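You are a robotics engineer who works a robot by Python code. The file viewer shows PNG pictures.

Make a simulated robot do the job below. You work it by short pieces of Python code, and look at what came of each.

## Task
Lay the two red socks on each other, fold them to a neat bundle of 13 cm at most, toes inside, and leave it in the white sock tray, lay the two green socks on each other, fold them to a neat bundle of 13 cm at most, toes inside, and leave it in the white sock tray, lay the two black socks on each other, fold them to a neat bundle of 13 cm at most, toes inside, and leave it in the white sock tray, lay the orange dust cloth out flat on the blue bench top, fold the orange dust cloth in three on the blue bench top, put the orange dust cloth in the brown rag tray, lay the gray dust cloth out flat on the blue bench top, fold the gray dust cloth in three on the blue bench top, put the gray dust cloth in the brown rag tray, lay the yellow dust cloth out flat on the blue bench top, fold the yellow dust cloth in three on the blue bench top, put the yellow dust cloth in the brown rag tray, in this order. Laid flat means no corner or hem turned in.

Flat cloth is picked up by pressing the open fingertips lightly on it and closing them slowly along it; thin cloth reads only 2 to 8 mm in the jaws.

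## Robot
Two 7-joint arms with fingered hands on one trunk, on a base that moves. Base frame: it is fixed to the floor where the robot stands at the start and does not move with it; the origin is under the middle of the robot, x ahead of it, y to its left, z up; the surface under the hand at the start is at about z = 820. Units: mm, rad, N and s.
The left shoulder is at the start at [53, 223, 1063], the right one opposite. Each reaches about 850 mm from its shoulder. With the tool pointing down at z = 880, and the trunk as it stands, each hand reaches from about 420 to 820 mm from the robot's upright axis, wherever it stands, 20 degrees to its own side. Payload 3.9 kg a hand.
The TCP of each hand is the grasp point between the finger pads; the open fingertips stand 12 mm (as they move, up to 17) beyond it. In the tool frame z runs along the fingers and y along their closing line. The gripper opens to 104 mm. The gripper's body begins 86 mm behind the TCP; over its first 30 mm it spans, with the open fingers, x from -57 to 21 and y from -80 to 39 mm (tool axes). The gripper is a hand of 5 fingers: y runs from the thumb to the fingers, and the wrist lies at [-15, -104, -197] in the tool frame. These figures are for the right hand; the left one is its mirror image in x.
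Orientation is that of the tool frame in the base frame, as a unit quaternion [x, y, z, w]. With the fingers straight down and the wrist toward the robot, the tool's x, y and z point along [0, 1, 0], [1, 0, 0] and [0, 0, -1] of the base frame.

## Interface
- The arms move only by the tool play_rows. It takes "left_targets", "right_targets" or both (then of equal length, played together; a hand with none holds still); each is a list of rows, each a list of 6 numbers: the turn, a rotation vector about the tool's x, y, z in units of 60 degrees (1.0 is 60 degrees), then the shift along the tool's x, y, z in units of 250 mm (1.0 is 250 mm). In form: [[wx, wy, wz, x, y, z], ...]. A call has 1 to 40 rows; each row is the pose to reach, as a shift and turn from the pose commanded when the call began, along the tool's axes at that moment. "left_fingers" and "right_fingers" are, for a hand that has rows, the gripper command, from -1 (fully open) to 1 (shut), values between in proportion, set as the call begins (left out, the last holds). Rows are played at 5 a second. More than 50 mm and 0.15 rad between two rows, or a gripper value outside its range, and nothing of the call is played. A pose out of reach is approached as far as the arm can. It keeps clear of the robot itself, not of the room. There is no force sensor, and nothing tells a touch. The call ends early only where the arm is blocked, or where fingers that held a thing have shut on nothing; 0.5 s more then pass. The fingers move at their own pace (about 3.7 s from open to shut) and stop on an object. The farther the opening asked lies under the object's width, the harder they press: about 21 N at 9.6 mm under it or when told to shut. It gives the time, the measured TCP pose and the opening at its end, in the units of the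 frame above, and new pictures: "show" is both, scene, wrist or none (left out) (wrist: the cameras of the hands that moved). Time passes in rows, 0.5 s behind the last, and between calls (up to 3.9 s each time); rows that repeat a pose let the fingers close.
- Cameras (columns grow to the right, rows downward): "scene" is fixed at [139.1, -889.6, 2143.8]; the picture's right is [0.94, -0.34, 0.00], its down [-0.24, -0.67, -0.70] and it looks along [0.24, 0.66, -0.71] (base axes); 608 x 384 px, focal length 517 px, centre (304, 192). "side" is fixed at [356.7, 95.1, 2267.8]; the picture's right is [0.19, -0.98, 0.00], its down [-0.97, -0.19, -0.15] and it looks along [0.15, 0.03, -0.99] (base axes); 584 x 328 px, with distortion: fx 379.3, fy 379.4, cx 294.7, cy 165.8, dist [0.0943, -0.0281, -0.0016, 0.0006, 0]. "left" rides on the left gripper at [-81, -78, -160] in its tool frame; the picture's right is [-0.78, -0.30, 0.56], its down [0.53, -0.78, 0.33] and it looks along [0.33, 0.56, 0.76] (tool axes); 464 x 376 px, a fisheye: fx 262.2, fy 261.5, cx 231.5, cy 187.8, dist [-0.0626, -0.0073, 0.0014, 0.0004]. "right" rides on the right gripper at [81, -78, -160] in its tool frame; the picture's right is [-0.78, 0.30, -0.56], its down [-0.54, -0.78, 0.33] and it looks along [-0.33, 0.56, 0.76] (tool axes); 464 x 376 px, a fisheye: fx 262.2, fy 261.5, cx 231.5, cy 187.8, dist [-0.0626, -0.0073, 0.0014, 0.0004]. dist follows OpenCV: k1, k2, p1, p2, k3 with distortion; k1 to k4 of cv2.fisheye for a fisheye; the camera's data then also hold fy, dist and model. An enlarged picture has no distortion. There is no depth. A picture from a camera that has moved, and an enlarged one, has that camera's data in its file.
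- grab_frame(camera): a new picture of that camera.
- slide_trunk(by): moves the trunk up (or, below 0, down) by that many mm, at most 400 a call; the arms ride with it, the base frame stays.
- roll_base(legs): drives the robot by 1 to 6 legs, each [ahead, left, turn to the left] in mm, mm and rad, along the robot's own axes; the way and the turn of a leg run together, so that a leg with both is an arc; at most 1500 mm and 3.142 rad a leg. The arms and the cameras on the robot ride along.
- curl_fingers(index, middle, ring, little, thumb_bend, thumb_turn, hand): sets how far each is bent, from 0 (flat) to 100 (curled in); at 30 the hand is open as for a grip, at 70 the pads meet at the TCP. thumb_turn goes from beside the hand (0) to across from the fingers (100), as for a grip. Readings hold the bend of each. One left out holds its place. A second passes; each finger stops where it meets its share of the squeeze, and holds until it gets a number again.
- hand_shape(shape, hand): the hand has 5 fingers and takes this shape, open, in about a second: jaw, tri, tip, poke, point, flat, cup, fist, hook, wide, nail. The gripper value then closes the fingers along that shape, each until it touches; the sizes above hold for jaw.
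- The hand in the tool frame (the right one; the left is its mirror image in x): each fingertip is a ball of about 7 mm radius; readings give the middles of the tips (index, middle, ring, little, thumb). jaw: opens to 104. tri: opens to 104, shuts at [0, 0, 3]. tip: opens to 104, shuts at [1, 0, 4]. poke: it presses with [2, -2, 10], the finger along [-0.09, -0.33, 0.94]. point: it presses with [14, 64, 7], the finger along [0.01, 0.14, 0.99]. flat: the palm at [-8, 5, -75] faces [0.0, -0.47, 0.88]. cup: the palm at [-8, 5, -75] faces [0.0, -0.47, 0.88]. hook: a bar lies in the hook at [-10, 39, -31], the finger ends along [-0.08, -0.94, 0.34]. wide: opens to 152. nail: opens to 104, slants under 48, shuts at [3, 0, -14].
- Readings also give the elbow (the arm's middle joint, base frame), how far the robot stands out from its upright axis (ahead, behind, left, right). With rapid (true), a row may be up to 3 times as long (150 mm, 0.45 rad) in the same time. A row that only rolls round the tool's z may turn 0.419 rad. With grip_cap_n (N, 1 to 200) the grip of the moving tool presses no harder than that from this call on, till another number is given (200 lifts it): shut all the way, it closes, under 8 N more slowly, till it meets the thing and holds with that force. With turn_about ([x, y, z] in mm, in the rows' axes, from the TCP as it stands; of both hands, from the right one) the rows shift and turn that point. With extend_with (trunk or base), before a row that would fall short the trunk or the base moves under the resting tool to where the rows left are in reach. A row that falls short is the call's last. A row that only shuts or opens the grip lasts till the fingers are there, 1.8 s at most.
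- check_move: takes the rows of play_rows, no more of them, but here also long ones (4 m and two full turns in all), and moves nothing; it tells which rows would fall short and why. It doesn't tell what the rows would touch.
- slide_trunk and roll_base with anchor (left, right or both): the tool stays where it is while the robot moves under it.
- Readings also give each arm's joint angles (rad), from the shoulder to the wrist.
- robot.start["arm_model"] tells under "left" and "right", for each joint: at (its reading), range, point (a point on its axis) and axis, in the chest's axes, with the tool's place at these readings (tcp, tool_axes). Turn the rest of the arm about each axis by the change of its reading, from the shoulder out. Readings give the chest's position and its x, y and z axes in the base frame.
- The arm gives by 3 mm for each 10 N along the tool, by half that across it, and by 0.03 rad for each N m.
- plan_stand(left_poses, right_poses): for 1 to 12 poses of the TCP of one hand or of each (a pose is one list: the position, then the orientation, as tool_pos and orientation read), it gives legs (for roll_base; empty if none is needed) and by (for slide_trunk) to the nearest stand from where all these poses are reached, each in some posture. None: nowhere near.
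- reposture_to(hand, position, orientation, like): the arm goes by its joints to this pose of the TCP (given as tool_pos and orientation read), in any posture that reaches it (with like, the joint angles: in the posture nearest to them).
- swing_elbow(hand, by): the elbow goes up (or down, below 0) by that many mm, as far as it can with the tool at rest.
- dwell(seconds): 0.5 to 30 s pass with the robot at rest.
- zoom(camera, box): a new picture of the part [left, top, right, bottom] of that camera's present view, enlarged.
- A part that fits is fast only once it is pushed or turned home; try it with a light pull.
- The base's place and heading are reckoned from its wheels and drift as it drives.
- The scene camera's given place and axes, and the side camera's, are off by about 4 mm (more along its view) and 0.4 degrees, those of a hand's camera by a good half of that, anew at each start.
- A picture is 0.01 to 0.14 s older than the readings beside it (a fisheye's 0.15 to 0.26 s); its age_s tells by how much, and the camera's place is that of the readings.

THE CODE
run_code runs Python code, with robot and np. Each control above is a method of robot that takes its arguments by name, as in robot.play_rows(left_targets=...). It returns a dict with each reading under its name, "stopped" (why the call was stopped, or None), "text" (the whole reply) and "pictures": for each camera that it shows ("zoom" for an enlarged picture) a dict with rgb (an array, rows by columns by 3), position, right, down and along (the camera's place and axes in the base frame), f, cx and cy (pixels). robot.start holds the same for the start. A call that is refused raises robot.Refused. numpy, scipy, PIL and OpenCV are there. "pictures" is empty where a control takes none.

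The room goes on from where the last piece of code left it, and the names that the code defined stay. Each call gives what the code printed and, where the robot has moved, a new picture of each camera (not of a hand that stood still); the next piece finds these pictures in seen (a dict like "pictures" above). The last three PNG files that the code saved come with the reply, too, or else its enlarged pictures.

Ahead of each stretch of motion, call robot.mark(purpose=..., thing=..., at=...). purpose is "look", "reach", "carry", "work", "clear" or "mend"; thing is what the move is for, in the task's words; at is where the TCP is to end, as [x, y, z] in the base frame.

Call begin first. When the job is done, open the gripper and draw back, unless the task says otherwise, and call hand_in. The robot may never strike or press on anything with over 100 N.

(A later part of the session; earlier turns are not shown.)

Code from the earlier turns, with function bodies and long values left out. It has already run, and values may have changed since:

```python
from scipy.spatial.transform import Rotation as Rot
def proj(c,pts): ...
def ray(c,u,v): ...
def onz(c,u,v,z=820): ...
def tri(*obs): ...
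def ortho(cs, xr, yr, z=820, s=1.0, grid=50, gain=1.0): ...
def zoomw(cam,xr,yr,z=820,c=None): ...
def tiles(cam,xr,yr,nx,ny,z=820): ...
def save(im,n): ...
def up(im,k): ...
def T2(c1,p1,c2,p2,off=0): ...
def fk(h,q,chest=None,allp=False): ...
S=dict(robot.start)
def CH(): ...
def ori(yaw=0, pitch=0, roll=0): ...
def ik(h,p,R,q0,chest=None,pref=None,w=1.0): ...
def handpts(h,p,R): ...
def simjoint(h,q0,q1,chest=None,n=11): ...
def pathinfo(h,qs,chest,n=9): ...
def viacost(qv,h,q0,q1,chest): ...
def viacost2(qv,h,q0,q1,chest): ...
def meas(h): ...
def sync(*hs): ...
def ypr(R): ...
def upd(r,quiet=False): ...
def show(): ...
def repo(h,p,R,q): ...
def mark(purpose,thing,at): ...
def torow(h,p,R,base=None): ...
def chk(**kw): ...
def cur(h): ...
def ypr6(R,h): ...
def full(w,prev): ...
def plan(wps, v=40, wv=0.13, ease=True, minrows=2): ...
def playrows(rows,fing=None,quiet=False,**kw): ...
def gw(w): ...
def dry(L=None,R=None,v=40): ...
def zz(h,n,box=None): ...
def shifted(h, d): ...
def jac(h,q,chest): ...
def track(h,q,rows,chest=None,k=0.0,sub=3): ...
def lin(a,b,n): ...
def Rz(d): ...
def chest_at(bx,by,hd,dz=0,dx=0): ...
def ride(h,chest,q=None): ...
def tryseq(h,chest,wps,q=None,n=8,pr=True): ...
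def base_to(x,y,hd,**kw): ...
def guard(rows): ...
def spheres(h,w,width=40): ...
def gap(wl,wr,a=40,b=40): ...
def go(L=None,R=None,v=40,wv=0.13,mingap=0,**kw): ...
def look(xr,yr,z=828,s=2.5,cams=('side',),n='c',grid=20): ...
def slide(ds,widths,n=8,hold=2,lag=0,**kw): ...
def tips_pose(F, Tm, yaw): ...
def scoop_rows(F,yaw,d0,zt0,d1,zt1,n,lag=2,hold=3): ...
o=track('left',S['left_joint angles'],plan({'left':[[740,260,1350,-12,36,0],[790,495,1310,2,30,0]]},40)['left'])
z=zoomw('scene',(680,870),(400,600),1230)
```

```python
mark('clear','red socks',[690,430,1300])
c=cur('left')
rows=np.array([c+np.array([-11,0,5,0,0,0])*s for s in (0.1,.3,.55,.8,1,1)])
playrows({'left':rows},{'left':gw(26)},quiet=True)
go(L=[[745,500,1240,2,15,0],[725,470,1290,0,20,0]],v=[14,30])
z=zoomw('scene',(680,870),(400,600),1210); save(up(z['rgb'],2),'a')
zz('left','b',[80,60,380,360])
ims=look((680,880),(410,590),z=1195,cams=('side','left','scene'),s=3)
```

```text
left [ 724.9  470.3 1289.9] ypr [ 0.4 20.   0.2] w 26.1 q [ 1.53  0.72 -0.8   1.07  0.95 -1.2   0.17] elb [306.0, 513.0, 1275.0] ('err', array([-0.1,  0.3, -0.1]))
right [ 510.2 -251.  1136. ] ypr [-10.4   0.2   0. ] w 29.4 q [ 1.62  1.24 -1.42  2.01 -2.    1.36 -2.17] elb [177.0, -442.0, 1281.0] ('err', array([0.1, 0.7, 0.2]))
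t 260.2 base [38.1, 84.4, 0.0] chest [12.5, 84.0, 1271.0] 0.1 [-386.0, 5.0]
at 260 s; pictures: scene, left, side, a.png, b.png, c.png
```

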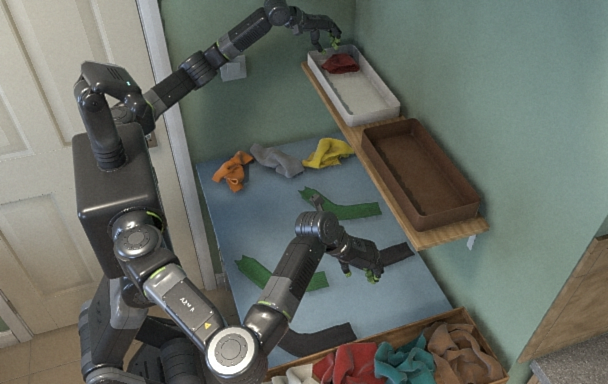

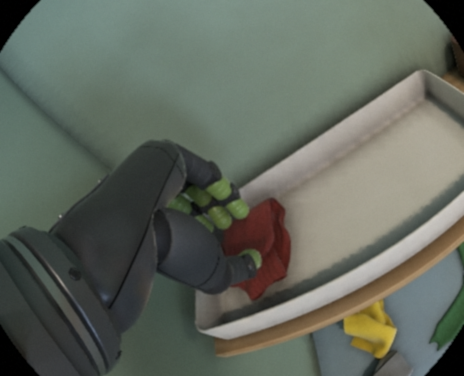

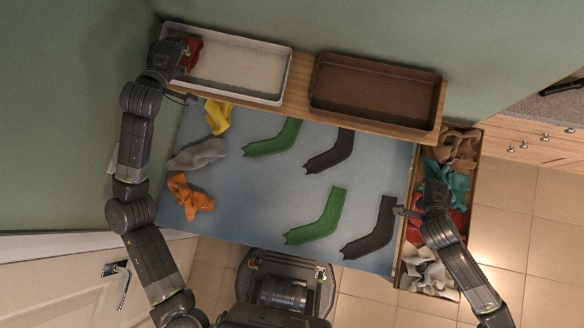

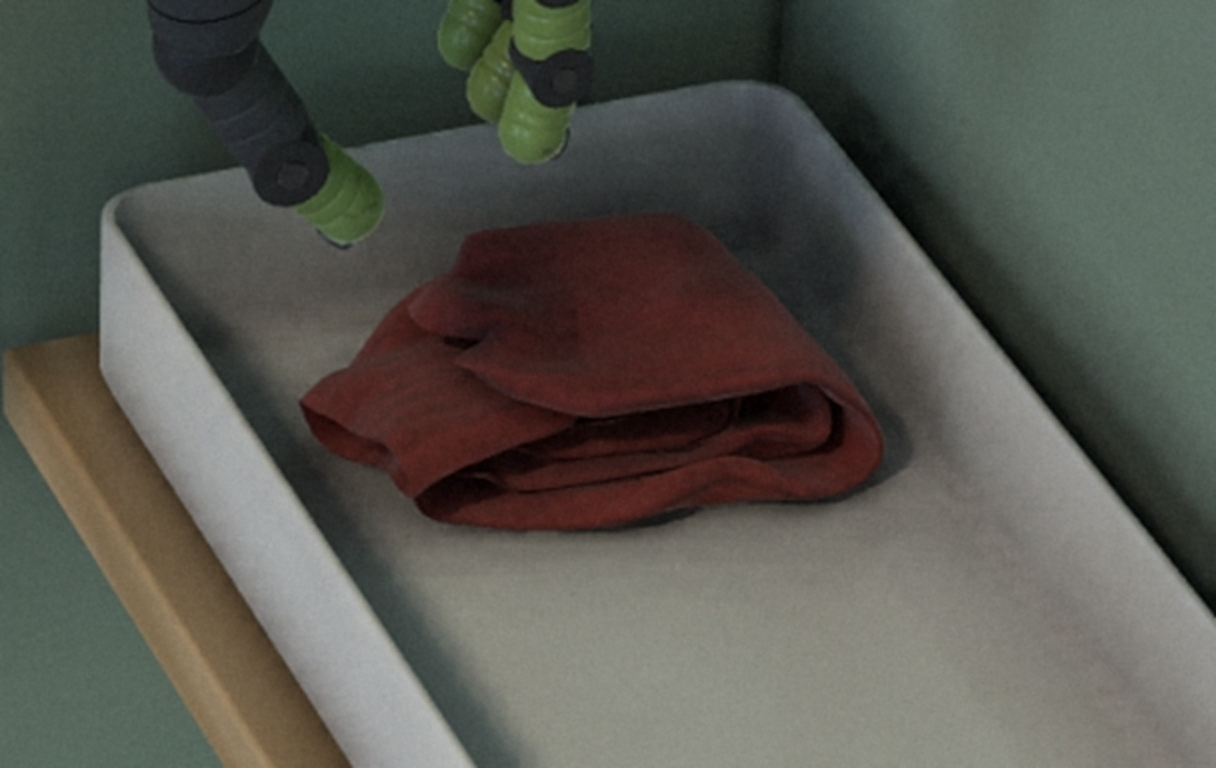

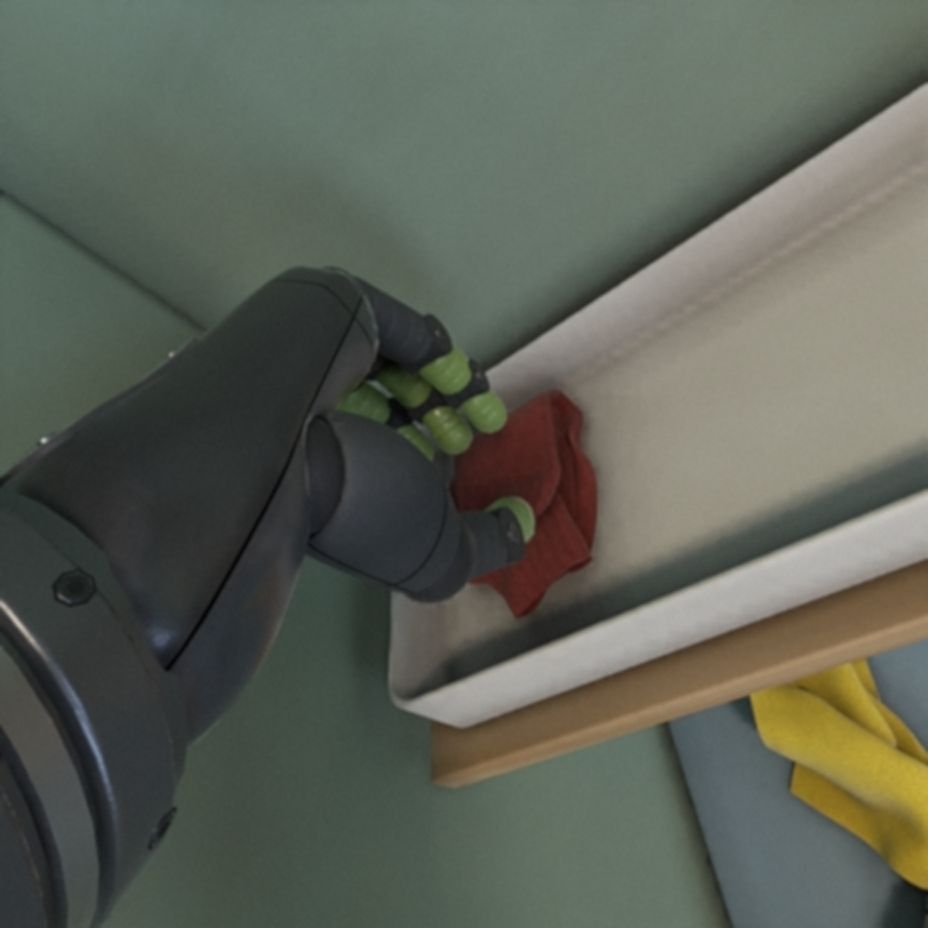

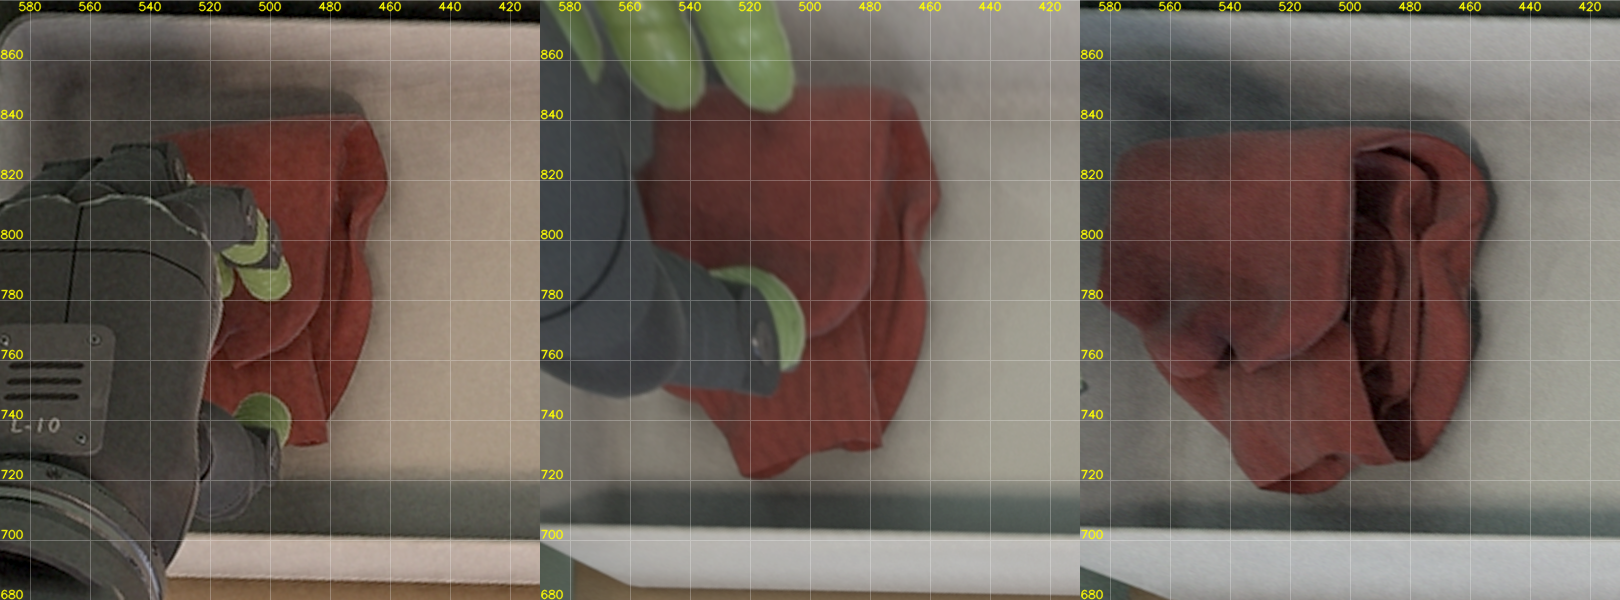

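```python
zb=zz('left','b',[80,60,380,360])
A=T2(z,(300,402),zb,(520,617)); B=T2(z,(885,450),zb,(582,415)); C=T2(z,(415,497),zb,(590,560)); D=T2(z,(815,383),zb,(555,392))
print(A,B,C,D)
print(onz(z,690/2,215/2,1208),onz(z,465/2,235/2,1205))
ims=look((240,860),(-120,400),z=824,cams=('side','scene'),s=1.5)
```

```text
(array([ 711.6,  512. , 1207.6]), [1.6, 1.6]) (array([ 825.7,  460. , 1193.9]), [6.9, 6.9]) (array([ 723.7,  473.2, 1204. ]), [1.7, 1.7]) (array([ 810.4,  457.2, 1223.5]), [1.2, 1.2])
[ 822.43729427  553.54303491 1208.        ] [ 772.63057709  567.8099513  1205.        ]
at 260 s; pictures: b.png, c.png
```

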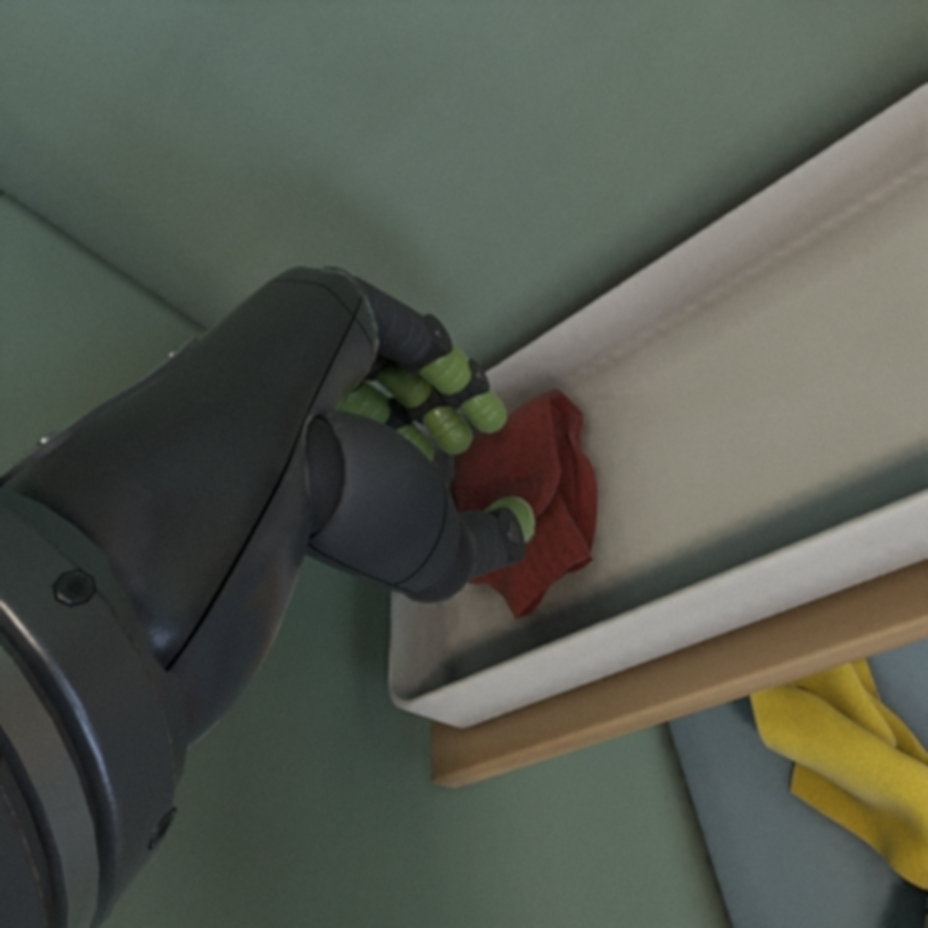

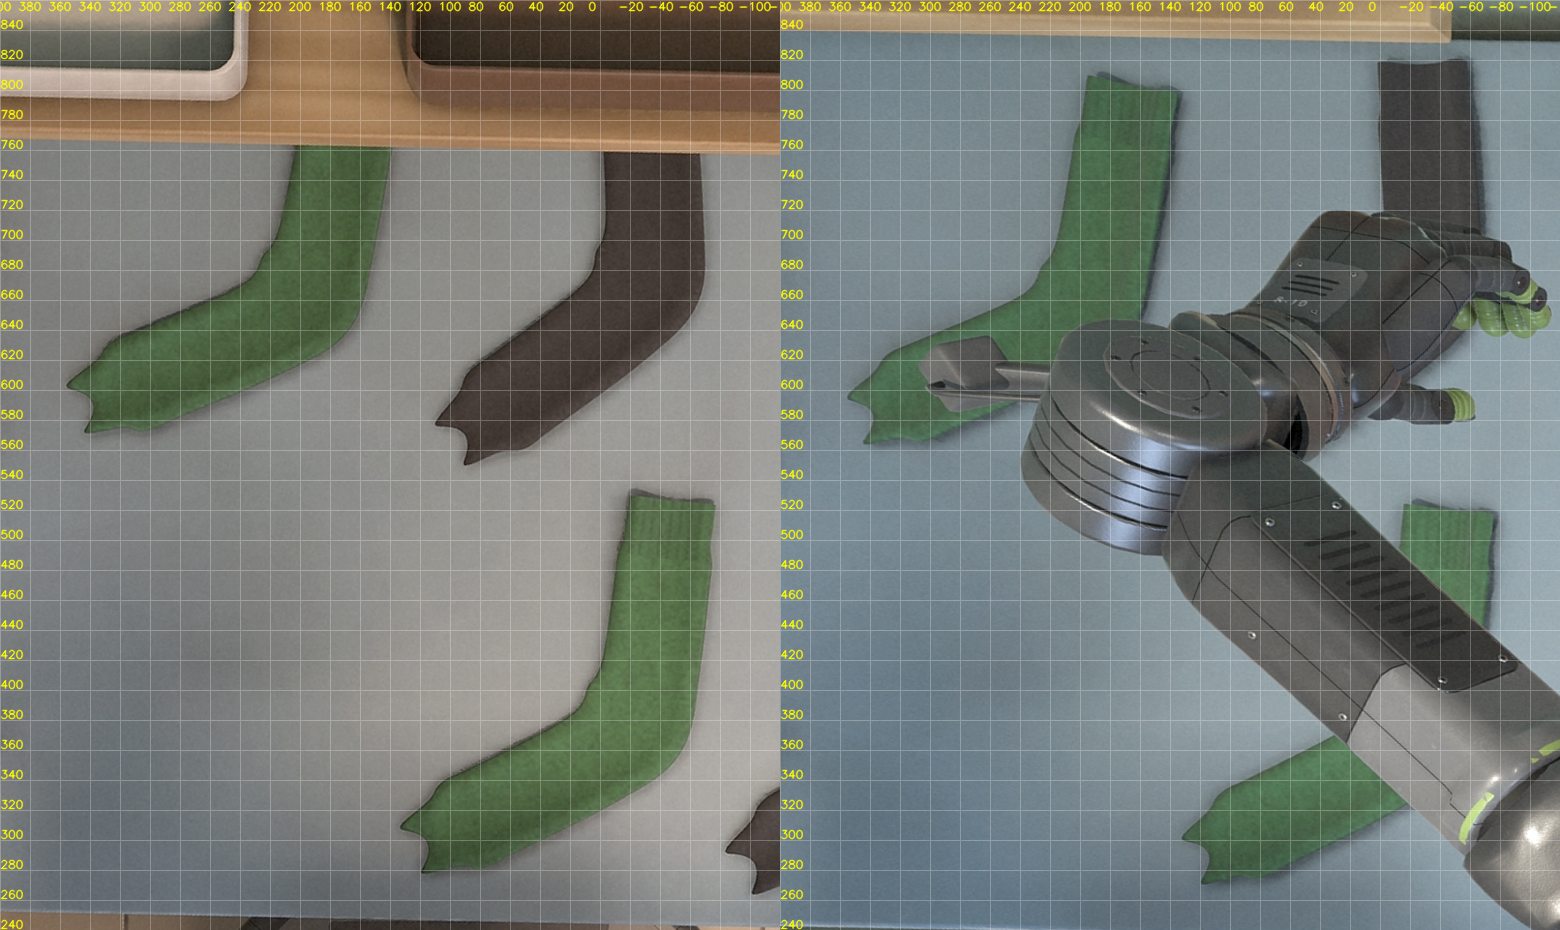

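```python
def chest0(bx,by,hd):
    return (np.array([bx,by,1068.])+Rz(hd)@[17.5,0,0],Rz(hd)@Rot.from_euler('y',8.8,degrees=True).as_matrix())
print(CH())
def seq(h,steps,q=None,pr=True):
    # steps: (chest,[wps]) ; 'keep' tool pose over chest change if flagged
    q=S[h+'_joint angles'] if q is None else q; prev=CH()
    for st in steps:
        ch,wps=st[:2]
        if len(st)>2:   # trunk move: tool goes straight by dz
            a=ride(h,prev,q); a[2]+=st[2]; q=track(h,q,[a]*4,ch)[-1][0]
        if pr: print(h,'ride',ride(h,ch,q).round())
        q=tryseq(h,ch,wps,q,pr=pr); prev=ch
    return q
for stand in [(38,70,20),(38,100,15)]:
    print(stand)
    seq('left',[(CH(),[[600,380,1290,-15,10,0],[560,230,1170,-50,4,0]]),(chest0(38,84,0),[],-200),(chest0(*stand),[[584,333,880,-66,4,0],[584,333,832],[490,280,960]]),(chest0(-130,-60,10),[[295,112,842,-62,4,0],[380,-20,850,-45,-35,0],[520,-45,833,-8,-4,0]])])
    seq('right',[(CH(),[[600,-220,1140,-15,0,0]]),(chest0(38,84,0),[],-200),(chest0(*stand),[[793,168,870,-8,0,0],[793,168,832],[700,115,960]]),(chest0(-130,-60,10),[[510,-45,842,-8,0,0],[520,-200,950]])])
```

```text
(array([  12.5,   84. , 1271. ]), array([[ 1.0e+00, -4.0e-04,  1.8e-03],
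       [ 4.0e-04,  1.0e+00, -2.0e-04],
       [-1.8e-03,  2.0e-04,  1.0e+00]]))
(38, 70, 20)
left ride [ 724.  469. 1292.    0.   20.    0.]
  left [ 600.  380. 1290.  -15.   10.    0.] q [ 1.47  0.86 -0.75  1.55  1.21 -1.52  0.26] elb [ 276.  545. 1265.] ymax 545.0 zmin 1265.0 wr [ 471.  430. 1466.] err 0
  left [ 560.  230. 1170.  -50.    4.    0.] q [ 1.26  0.7  -0.82  1.67  1.39 -1.4  -0.05] elb [ 303.  506. 1206.] ymax 543.0 zmin 1206.0 wr [ 496.  330. 1359.] err 0
left ride [560. 230. 970. -50.   4.   0.]
left ride [479. 386. 970. -30.   4.   0.]
  left [584. 333. 880. -66.   4.   0.] q [ 1.4   0.35 -0.87  1.12  1.57 -1.47 -0.87] elb [265. 491. 975.] ymax 573.0 zmin 971.0 wr [ 550.  447. 1070.] err 0
  left [584. 333. 832. -66.   4.   0.] q [ 1.32  0.35 -0.88  1.11  1.55 -1.41 -0.92] elb [258. 489. 952.] ymax 491.0 zmin 952.0 wr [ 550.  447. 1022.] err 0
  left [490. 280. 960. -66.   4.   0.] q [ 1.41  0.48 -0.82  1.64  1.62 -1.53 -0.43] elb [238. 525. 984.] ymax 525.0 zmin 953.0 wr [ 456.  394. 1150.] err 0
left ride [352.  68. 960. -76.   4.   0.]
  left [295. 112. 842. -62.   4.   0.] q [ 1.05  0.77 -0.82  2.01  1.4  -1.28 -0.25] elb [ 47. 416. 920.] ymax 416.0 zmin 920.0 wr [ 253.  223. 1031.] err 0
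  left [380. -20. 850. -45. -35.   0.] q [ 1.52 -0.05 -1.19  1.1   1.2  -1.78  0.1 ] elb [ 210.  189. 1005.] ymax 396.0 zmin 925.0 wr [ 410.  -29. 1071.] err 0
  left [520. -45. 833.  -8.  -4.   0.] q [ 1.48 -0.08 -1.18  0.97  0.79 -1.29  0.66] elb [207. 180. 992.] ymax 194.0 zmin 992.0 wr [ 432.  -18. 1037.] err 0
right ride [ 510. -252. 1136.  -10.    0.    0.]
  right [ 600. -220. 1140.  -15.    0.    0.] q [ 1.63  0.94 -1.44  1.67 -2.06  1.38 -2.14] elb [ 261. -393. 1285.] ymax -393.0 zmin 1280.0 wr [ 495. -207. 1337.] err 0
right ride [ 600. -220.  940.  -15.    0.    0.]
right ride [670. -23. 940.   5.   0.   0.]
  right [793. 168. 870.  -8.   0.   0.] q [ 1.69  0.23 -1.47  0.81 -2.24  1.32 -2.01] elb [ 490.  -62. 1054.] ymax -62.0 zmin 1054.0 wr [ 687.  168. 1067.] err 0
  right [793. 168. 832.  -8.   0.   0.] q [ 1.63  0.22 -1.48  0.8  -2.27  1.26 -1.98] elb [ 489.  -62. 1035.] ymax -62.0 zmin 1035.0 wr [ 687.  168. 1029.] err 0
  right [700. 115. 960.  -8.   0.   0.] q [ 1.81  0.53 -1.41  1.46 -2.16  1.66 -1.82] elb [ 492. -163. 1091.] ymax -80.0 zmin 1042.0 wr [ 594.  115. 1157.] err 0
right ride [ 530. -131.  960.  -18.   -0.    0.]
  right [510. -45. 842.  -8.   0.   0.] q [ 1.63  0.4  -1.5   1.47 -2.3   1.47 -1.74] elb [ 287. -325. 1034.] ymax -325.0 zmin 1034.0 wr [ 404.  -45. 1039.] err 0
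  right [ 520. -200.  950.   -8.    0.    0.] q [ 1.78  0.78 -1.39  1.62 -2.1   1.51 -2.03] elb [ 245. -442. 1080.] ymax -342.0 zmin 1041.0 wr [ 414. -200. 1147.] err 0
(38, 100, 15)
left ride [ 724.  469. 1292.    0.   20.    0.]
  left [ 600.  380. 1290.  -15.   10.    0.] q [ 1.47  0.86 -0.75  1.55  1.21 -1.52  0.26] elb [ 276.  545. 1265.] ymax 545.0 zmin 1265.0 wr [ 471.  430. 1466.] err 0
  left [ 560.  230. 1170.  -50.    4.    0.] q [ 1.26  0.7  -0.82  1.67  1.39 -1.4  -0.05] elb [ 303.  506. 1206.] ymax 543.0 zmin 1206.0 wr [ 496.  330. 1359.] err 0
left ride [560. 230. 970. -50.   4.   0.]
left ride [504. 376. 970. -35.   4.   0.]
  left [584. 333. 880. -66.   4.   0.] q [ 1.34  0.45 -0.85  1.29  1.55 -1.44 -0.74] elb [277. 527. 964.] ymax 591.0 zmin 964.0 wr [ 550.  447. 1070.] err 0
  left [584. 333. 832. -66.   4.   0.] q [ 1.26  0.45 -0.87  1.28  1.53 -1.37 -0.8 ] elb [268. 525. 941.] ymax 527.0 zmin 941.0 wr [ 550.  447. 1022.] err 0
  left [490. 280. 960. -66.   4.   0.] q [ 1.38  0.55 -0.8   1.75  1.6  -1.51 -0.32] elb [261. 552. 980.] ymax 552.0 zmin 944.0 wr [ 456.  394. 1150.] err 0
left ride [336.  80. 960. -71.   4.   0.]
  left [295. 112. 842. -62.   4.   0.] q [ 1.05  0.77 -0.82  2.01  1.41 -1.27 -0.25] elb [ 47. 417. 921.] ymax 417.0 zmin 921.0 wr [ 253.  223. 1031.] err 0
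  left [380. -20. 850. -45. -35.   0.] q [ 1.53 -0.05 -1.19  1.1   1.21 -1.78  0.1 ] elb [ 210.  189. 1006.] ymax 397.0 zmin 926.0 wr [ 410.  -29. 1071.] err 0
  left [520. -45. 833.  -8.  -4.   0.] q [ 1.48 -0.07 -1.19  0.97  0.79 -1.28  0.66] elb [207. 180. 992.] ymax 195.0 zmin 992.0 wr [ 432.  -18. 1037.] err 0
right ride [ 510. -252. 1136.  -10.    0.    0.]
  right [ 600. -220. 1140.  -15.    0.    0.] q [ 1.63  0.94 -1.44  1.67 -2.06  1.38 -2.14] elb [ 261. -393. 1285.] ymax -393.0 zmin 1280.0 wr [ 495. -207. 1337.] err 0
right ride [ 600. -220.  940.  -15.    0.    0.]
right ride [660. -48. 940.  -0.   0.   0.]
  right [793. 168. 870.  -8.   0.   0.] q [ 1.69  0.15 -1.46  0.75 -2.22  1.28 -2.08] elb [ 474.  -47. 1054.] ymax -47.0 zmin 1054.0 wr [ 687.  168. 1067.] err 0
  right [793. 168. 832.  -8.   0.   0.] q [ 1.64  0.15 -1.48  0.74 -2.25  1.22 -2.05] elb [ 473.  -46. 1035.] ymax -46.0 zmin 1035.0 wr [ 687.  168. 1029.] err 0
  right [700. 115. 960.  -8.   0.   0.] q [ 1.81  0.48 -1.41  1.42 -2.15  1.62 -1.87] elb [ 473. -155. 1092.] ymax -67.0 zmin 1042.0 wr [ 594.  115. 1157.] err 0
right ride [ 531. -103.  960.  -13.   -0.    0.]
  right [510. -45. 842.  -8.   0.   0.] q [ 1.63  0.4  -1.51  1.47 -2.3   1.47 -1.74] elb [ 287. -325. 1034.] ymax -325.0 zmin 1034.0 wr [ 404.  -45. 1039.] err 0
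  right [ 520. -200.  950.   -8.    0.    0.] q [ 1.78  0.78 -1.39  1.62 -2.1   1.51 -2.03] elb [ 245. -442. 1080.] ymax -342.0 zmin 1041.0 wr [ 414. -200. 1147.] err 0
at 260 s; pictures: none, as the robot has not moved
```

```python
mark('reach','green socks',[584,333,833])
go(L=[[660,340,1295,-18,14,0],[580,190,1245,-45,6,0],[570,90,1150,-62,4,0]],v=45,wl=32,quiet=True)
r=robot.slide_trunk(by=-200); upd(r,True); sync(); show()
print(ride('left',chest_at(38,58,20)).round(), track('left',S['left_joint angles'],[ride('left',chest_at(38,58,20))],chest_at(38,58,20))[0][1])
z1=zoomw('side',(690,870),(420,600),1205); save(up(z1['rgb'],2),'a')
ims=look((680,880),(410,590),z=1205,cams=('side',),s=4)
```

```text
left [569.4  89.6 951.3] ypr [-62.    4.2   0.3] w 31.0 q [ 1.34  0.34 -0.76  1.68  1.21 -1.52 -0.02] elb [390.0, 403.0, 959.0] ('err', array([0., 0., 0.]))
right [ 509.4 -250.9  937.1] ypr [-10.4   0.2   0.1] w 29.4 q [ 1.35  1.28 -0.88  2.16 -2.02  1.54 -2.19] elb [200.0, -448.0, 1035.0] ('err', array([0., 0., 0.]))
t 266.1 base [38.0, 84.4, 0.0] chest [55.6, 82.9, 1068.4] 8.7 [-186.0, 205.0]
[536. 243. 953. -42.   4.   0.] [261.4991779  474.97016391 959.39168162]
at 266 s; pictures: scene, right, left, side, a.png, c.png
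```

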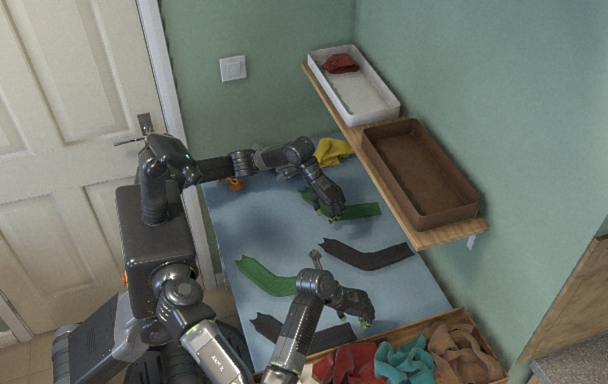

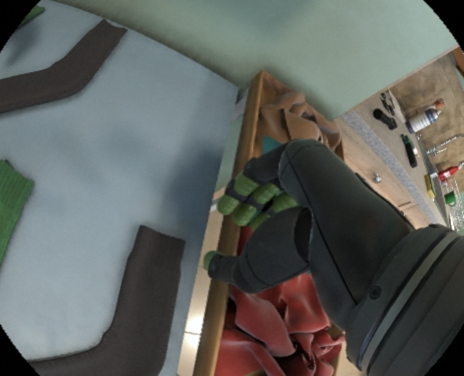

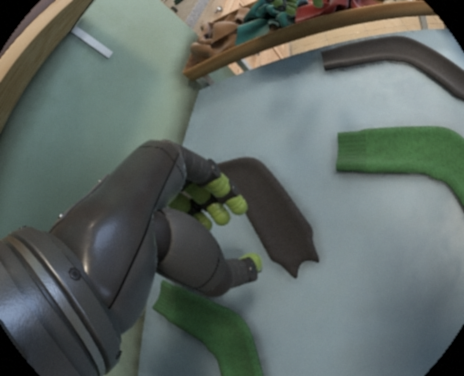

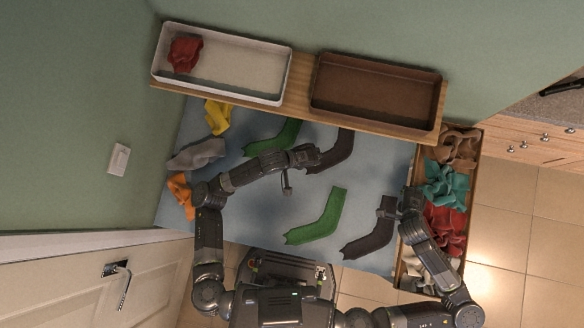

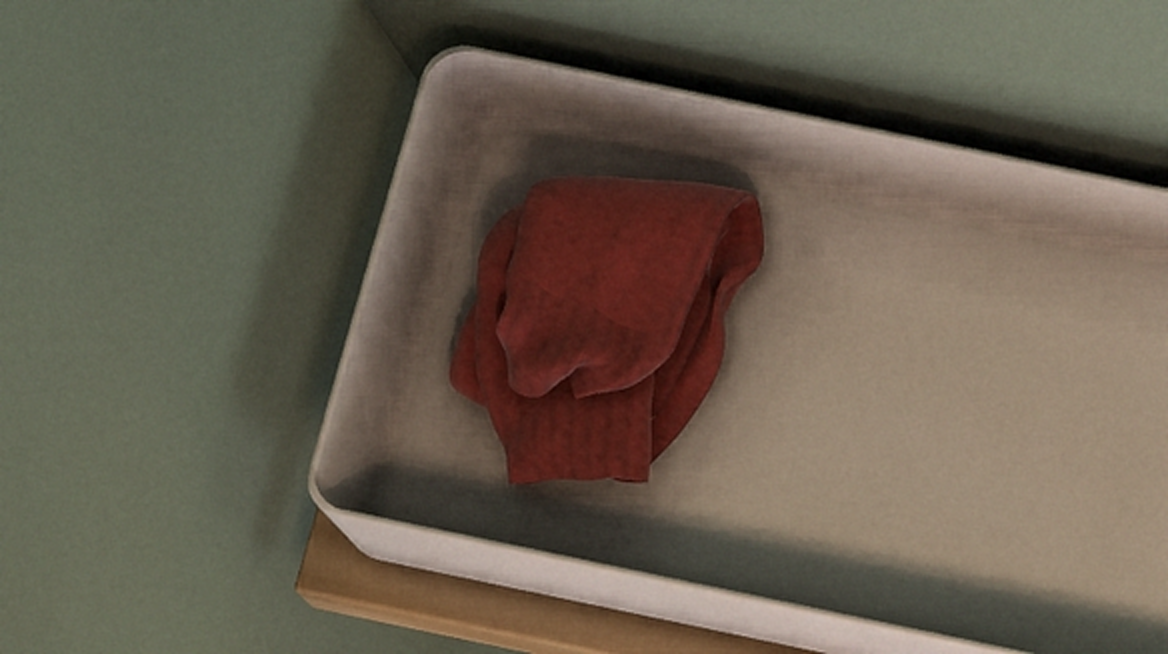

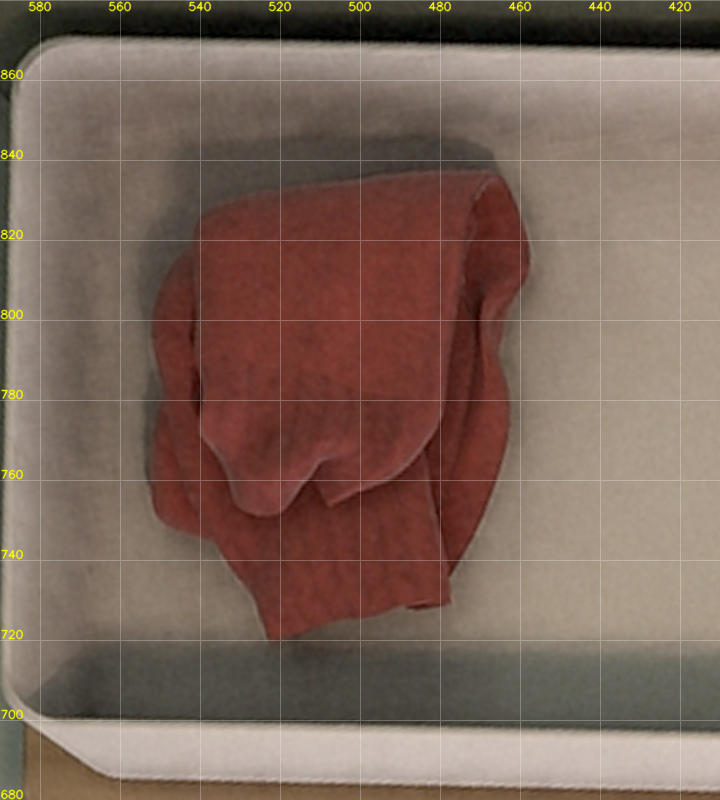

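```python
base_to(35,60,20)
go(L=[[570,310,915,-60,4,0],[580,337,875,-66,4,0]],R=[[720,70,910,-2,0,0],[780,168,875,-8,-1,0]],v=40,wl=32,wr=30)
look((540,640),(290,390),z=823,cams=('side','left','scene'),s=4,n='a',grid=10)
look((750,870),(110,220),z=823,cams=('right','scene'),s=4,n='b',grid=10)
zz('right','c');
```

```text
left [533.6 243.2 950.3] ypr [-42.2   4.    0.1] w 31.0 q [ 1.34  0.34 -0.76  1.68  1.21 -1.52 -0.02] elb [259.0, 478.0, 958.0] ('err', array([0., 0., 0.]))
right [592.6 -97.2 935.9] ypr [9.3 0.1 0.1] w 29.4 q [ 1.35  1.28 -0.89  2.15 -2.02  1.54 -2.19] elb [367.0, -387.0, 1035.0] ('err', array([0., 0., 0.]))
t 267.7 base [38.9, 60.3, 0.342] chest [52.4, 63.9, 1068.2] 8.8 [-186.0, 206.0]
GUARD [('right', 'shelf', array([ 614.,   57., 1108.])), ('right', 'shelf', array([ 635.,   92., 1099.]))] ('right', 'shelf', array([ 635.,   92., 1099.])) 2
Traceback (most recent call last):
  File "code89", line 2, in <module>
    go(L=[[570,310,915,-60,4,0],[580,337,875,-66,4,0]],R=[[720,70,910,-2,0,0],[780,168,875,-8,-1,0]],v=40,wl=32,wr=30)
    ~~^^^^^^^^^^^^^^^^^^^^^^^^^^^^^^^^^^^^^^^^^^^^^^^^^^^^^^^^^^^^^^^^^^^^^^^^^^^^^^^^^^^^^^^^^^^^^^^^^^^^^^^^^^^^^^^^
  File "code39", line 9, in go
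    return _go(L=L,R=R,v=v,wv=wv,**kw)
  File "code28", line 24, in go
    if not force: raise RuntimeError('guard')
                  ^^^^^^^^^^^^^^^^^^^^^^^^^^^
RuntimeError: guard
at 268 s; pictures: scene, right, left, side
```

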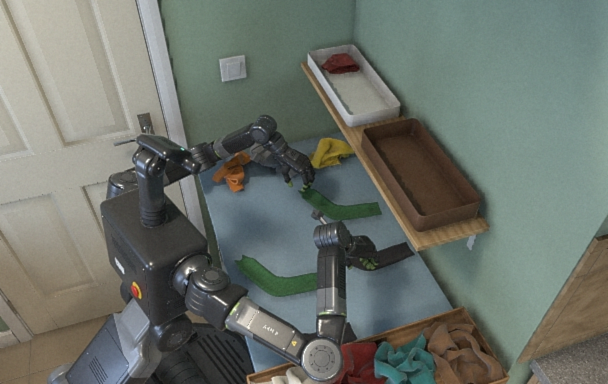

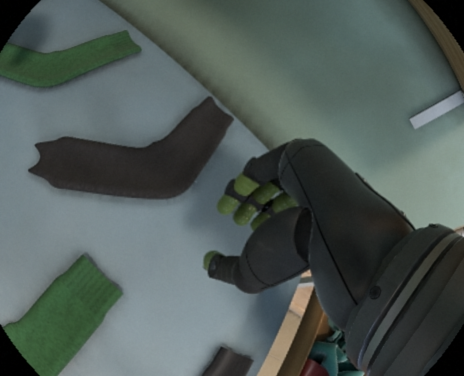

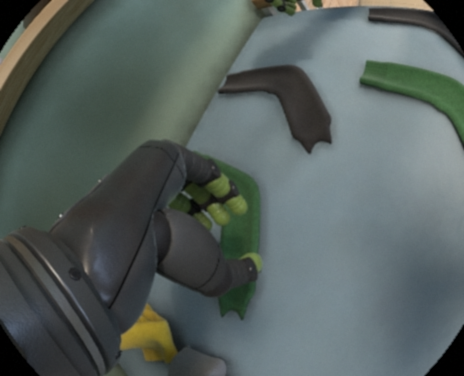

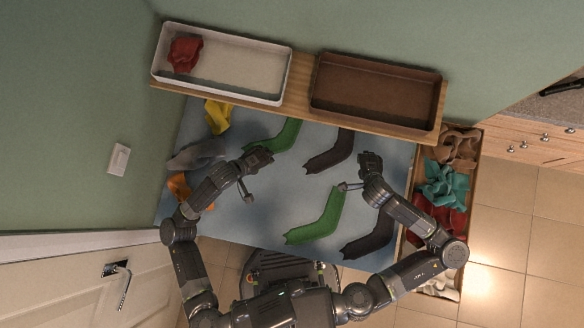

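```python
go(L=[[570,310,905,-60,4,0],[580,337,872,-66,4,0]],R=[[710,60,888,-2,0,0],[780,168,868,-8,-1,0]],v=40,wl=32,wr=30)
look((540,640),(290,390),z=823,cams=('side','left','scene'),s=4,n='a',grid=10)
look((750,870),(110,220),z=823,cams=('right','scene'),s=4,n='b',grid=10)
zz('right','c');
```

```text
left [579.8 337.6 872.2] ypr [-65.7   3.8   0.1] w 31.0 q [ 1.33  0.32 -0.72  1.13  1.45 -1.55 -0.89] elb [260.0, 474.0, 957.0] ('err', array([-0.2,  0.6,  0.2]))
right [779.3 169.  868.4] ypr [-8.2 -1.1  0. ] w 29.4 q [ 1.6   0.19 -1.22  0.83 -2.44  1.42 -2.06] elb [482.0, -64.0, 1030.0] ('err', array([-0.7,  1. ,  0.4]))
t 270.2 base [38.8, 60.3, 0.34] chest [53.1, 66.0, 1068.8] 8.8 [-186.0, 206.0]
at 270 s; pictures: scene, right, left, side, a.png, b.png, c.png
```

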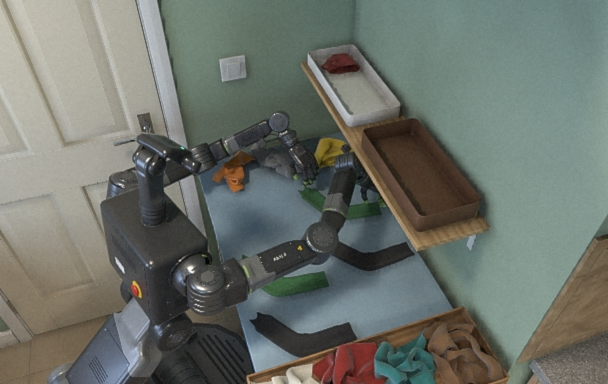

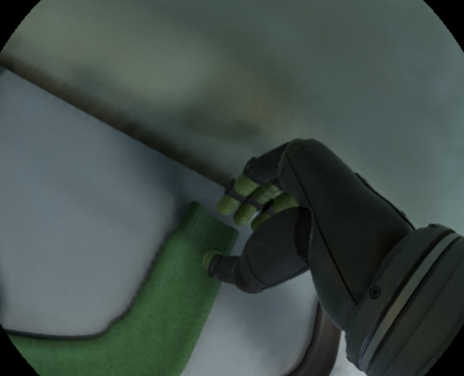

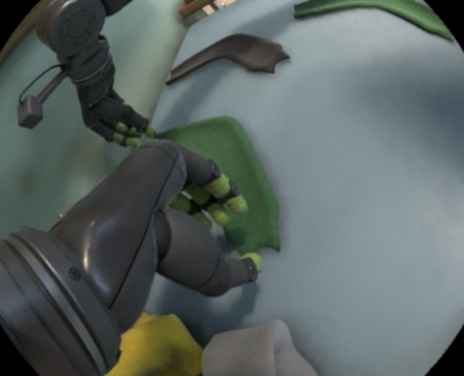

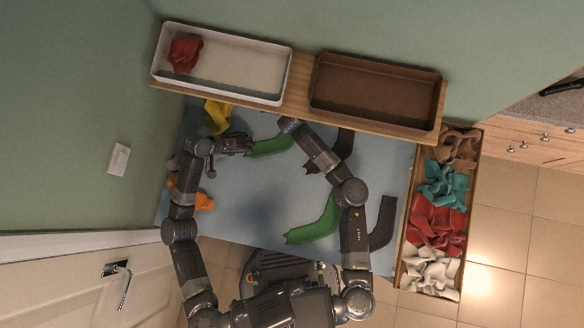

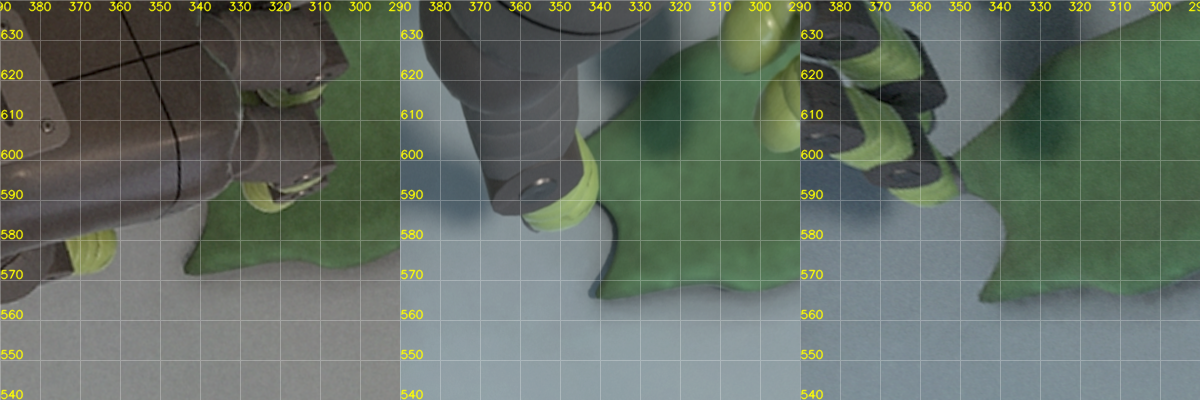

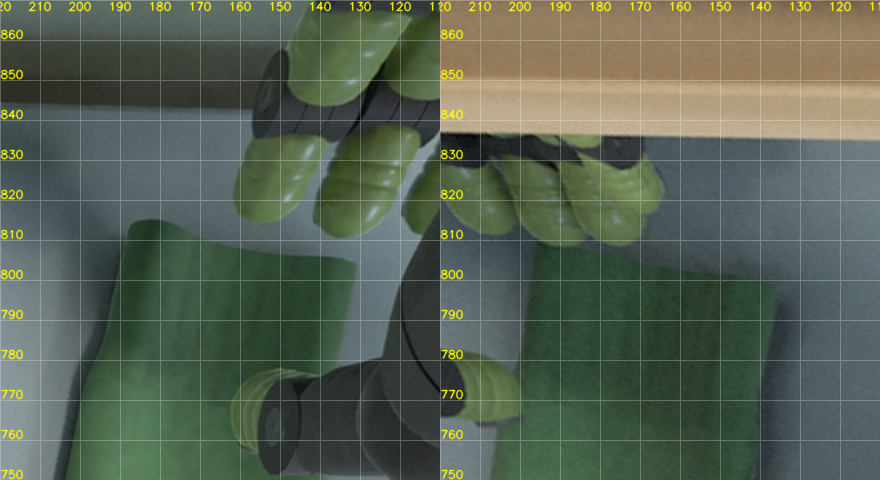

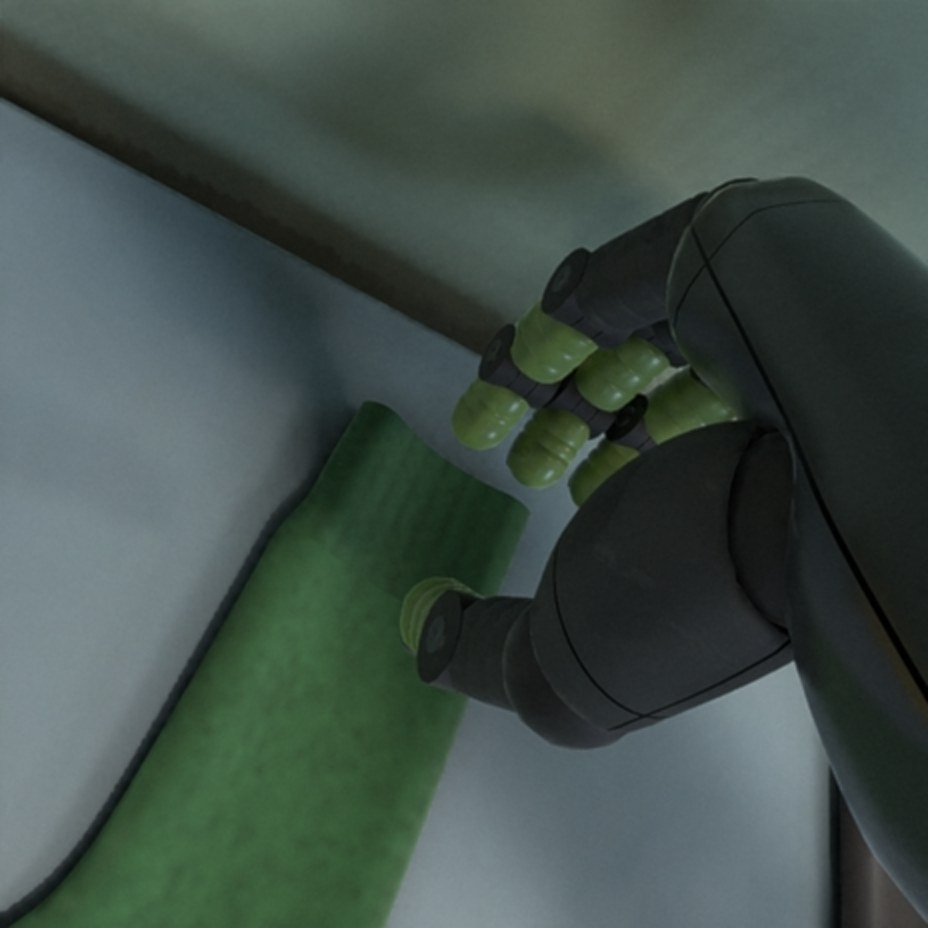

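```python
go(L=[[587,325,845],[588,322.5,831.3]],R=[[790,167.5,845],[791.5,167.5,831.0]],v=[16,8])
slide({'left':[0,11,0],'right':[0,-11,0]},{'left':0,'right':0},n=6,hold=3,lag=2)
zz('left','a');zz('right','b');
```

```text
left [587.7 323.3 833.6] ypr [-65.8   4.1   0.3] w 31.4 q [ 1.27  0.29 -0.74  1.09  1.42 -1.48 -0.94] elb [260.0, 462.0, 939.0] ('err', array([-0.3,  0.8,  2.3]))
right [791.6 168.6 833.2] ypr [-8.1 -0.9  0.2] w 30.0 q [ 1.56  0.15 -1.24  0.71 -2.44  1.31 -2.08] elb [477.0, -52.0, 1018.0] ('err', array([0.1, 1.1, 2.2]))
t 271.9 base [38.8, 60.3, 0.342] chest [52.2, 65.8, 1068.9] 8.8 [-186.0, 206.0]
left [592.4 313.3 832.8] ypr [-65.8   4.1   0.2] w 0.0 q [ 1.28  0.26 -0.74  1.08  1.41 -1.47 -0.93] elb [265.0, 456.0, 940.0] ('err', array([-0.1,  0.8,  0.7]))
right [781.5 170.3 834.4] ypr [-8.1 -0.7  0.1] w 0.0 q [ 1.55  0.18 -1.25  0.81 -2.45  1.35 -2.03] elb [479.0, -62.0, 1015.0] ('err', array([0.9, 1.3, 3.2]))
t 276.1 base [38.9, 60.3, 0.342] chest [52.7, 65.9, 1068.7] 8.8 [-186.0, 206.0]
at 276 s; pictures: scene, right, left, side, a.png, b.png
```

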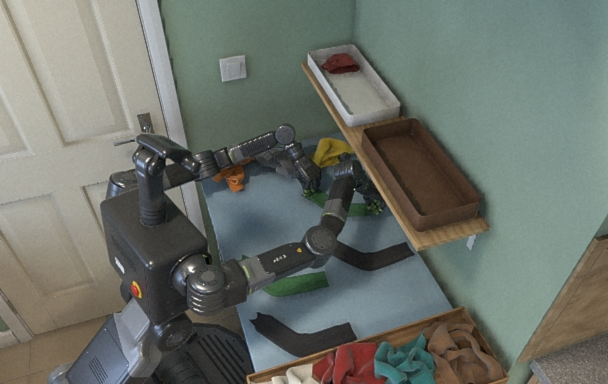

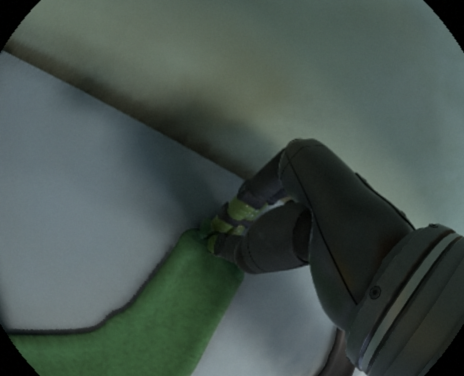

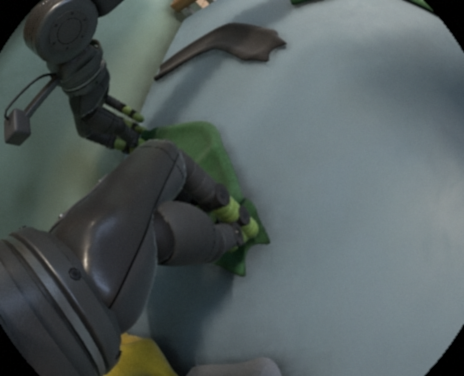

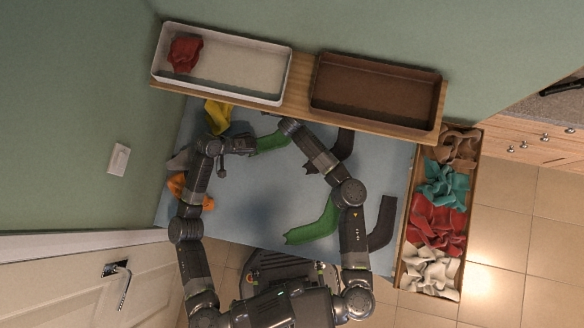

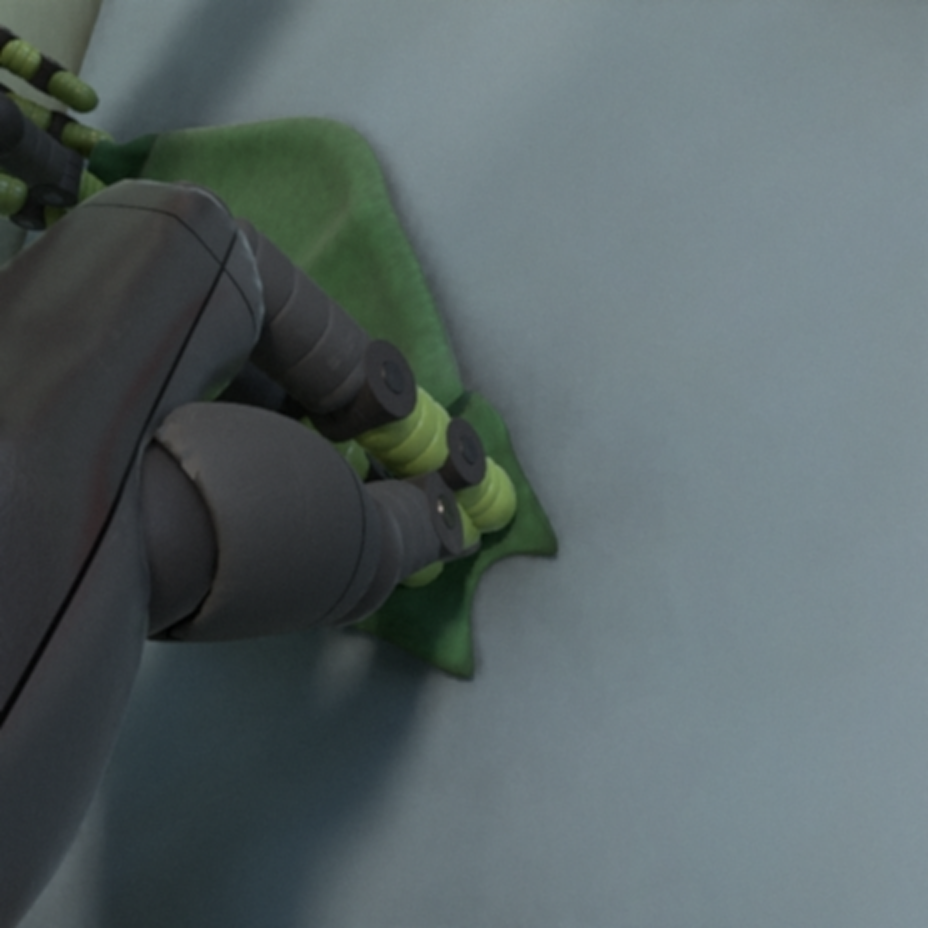

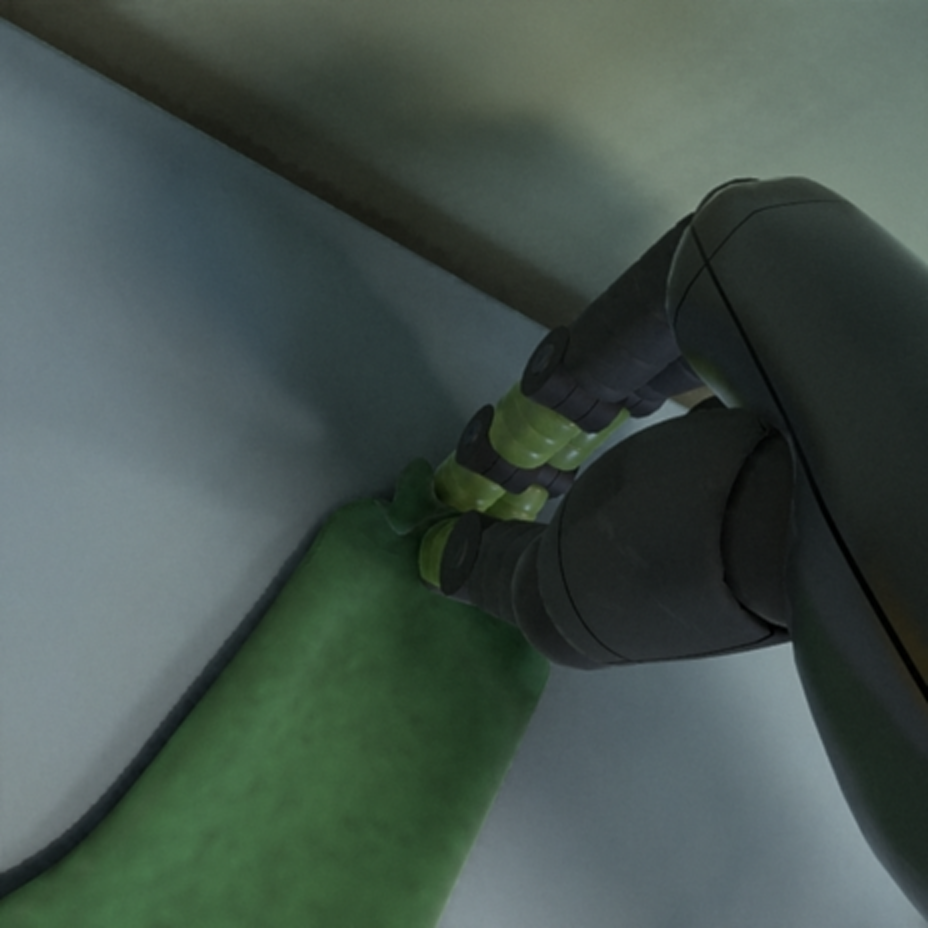

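```python
print(S['left_fingertips'],S['left_bend']); print(S['right_fingertips'],S['right_bend'])
z=zoomw('scene',(550,640),(270,370),835); save(up(z['rgb'],2),'a')
zz('left','b',[190,180,290,280]);
look((540,680),(250,390),z=823,cams=('side','left','scene'),s=3.5,n='c',grid=10)
```

```text
[[-8.0, 1.0, 4.6], [12.0, -0.7, 3.4], [27.1, 0.1, -0.8], [43.0, 0.6, -11.6], [2.2, 0.6, 2.3]] [70.0, 72.0, 72.0, 72.0, 70.0, 100.0]
[[4.5, 3.6, 4.0], [-7.0, 2.8, 4.9], [-27.2, 0.0, 0.8], [-42.5, 2.2, -12.5], [-0.4, -8.4, 3.7]] [69.0, 70.0, 72.0, 72.0, 70.0, 100.0]
at 276 s; pictures: a.png, b.png, c.png
```

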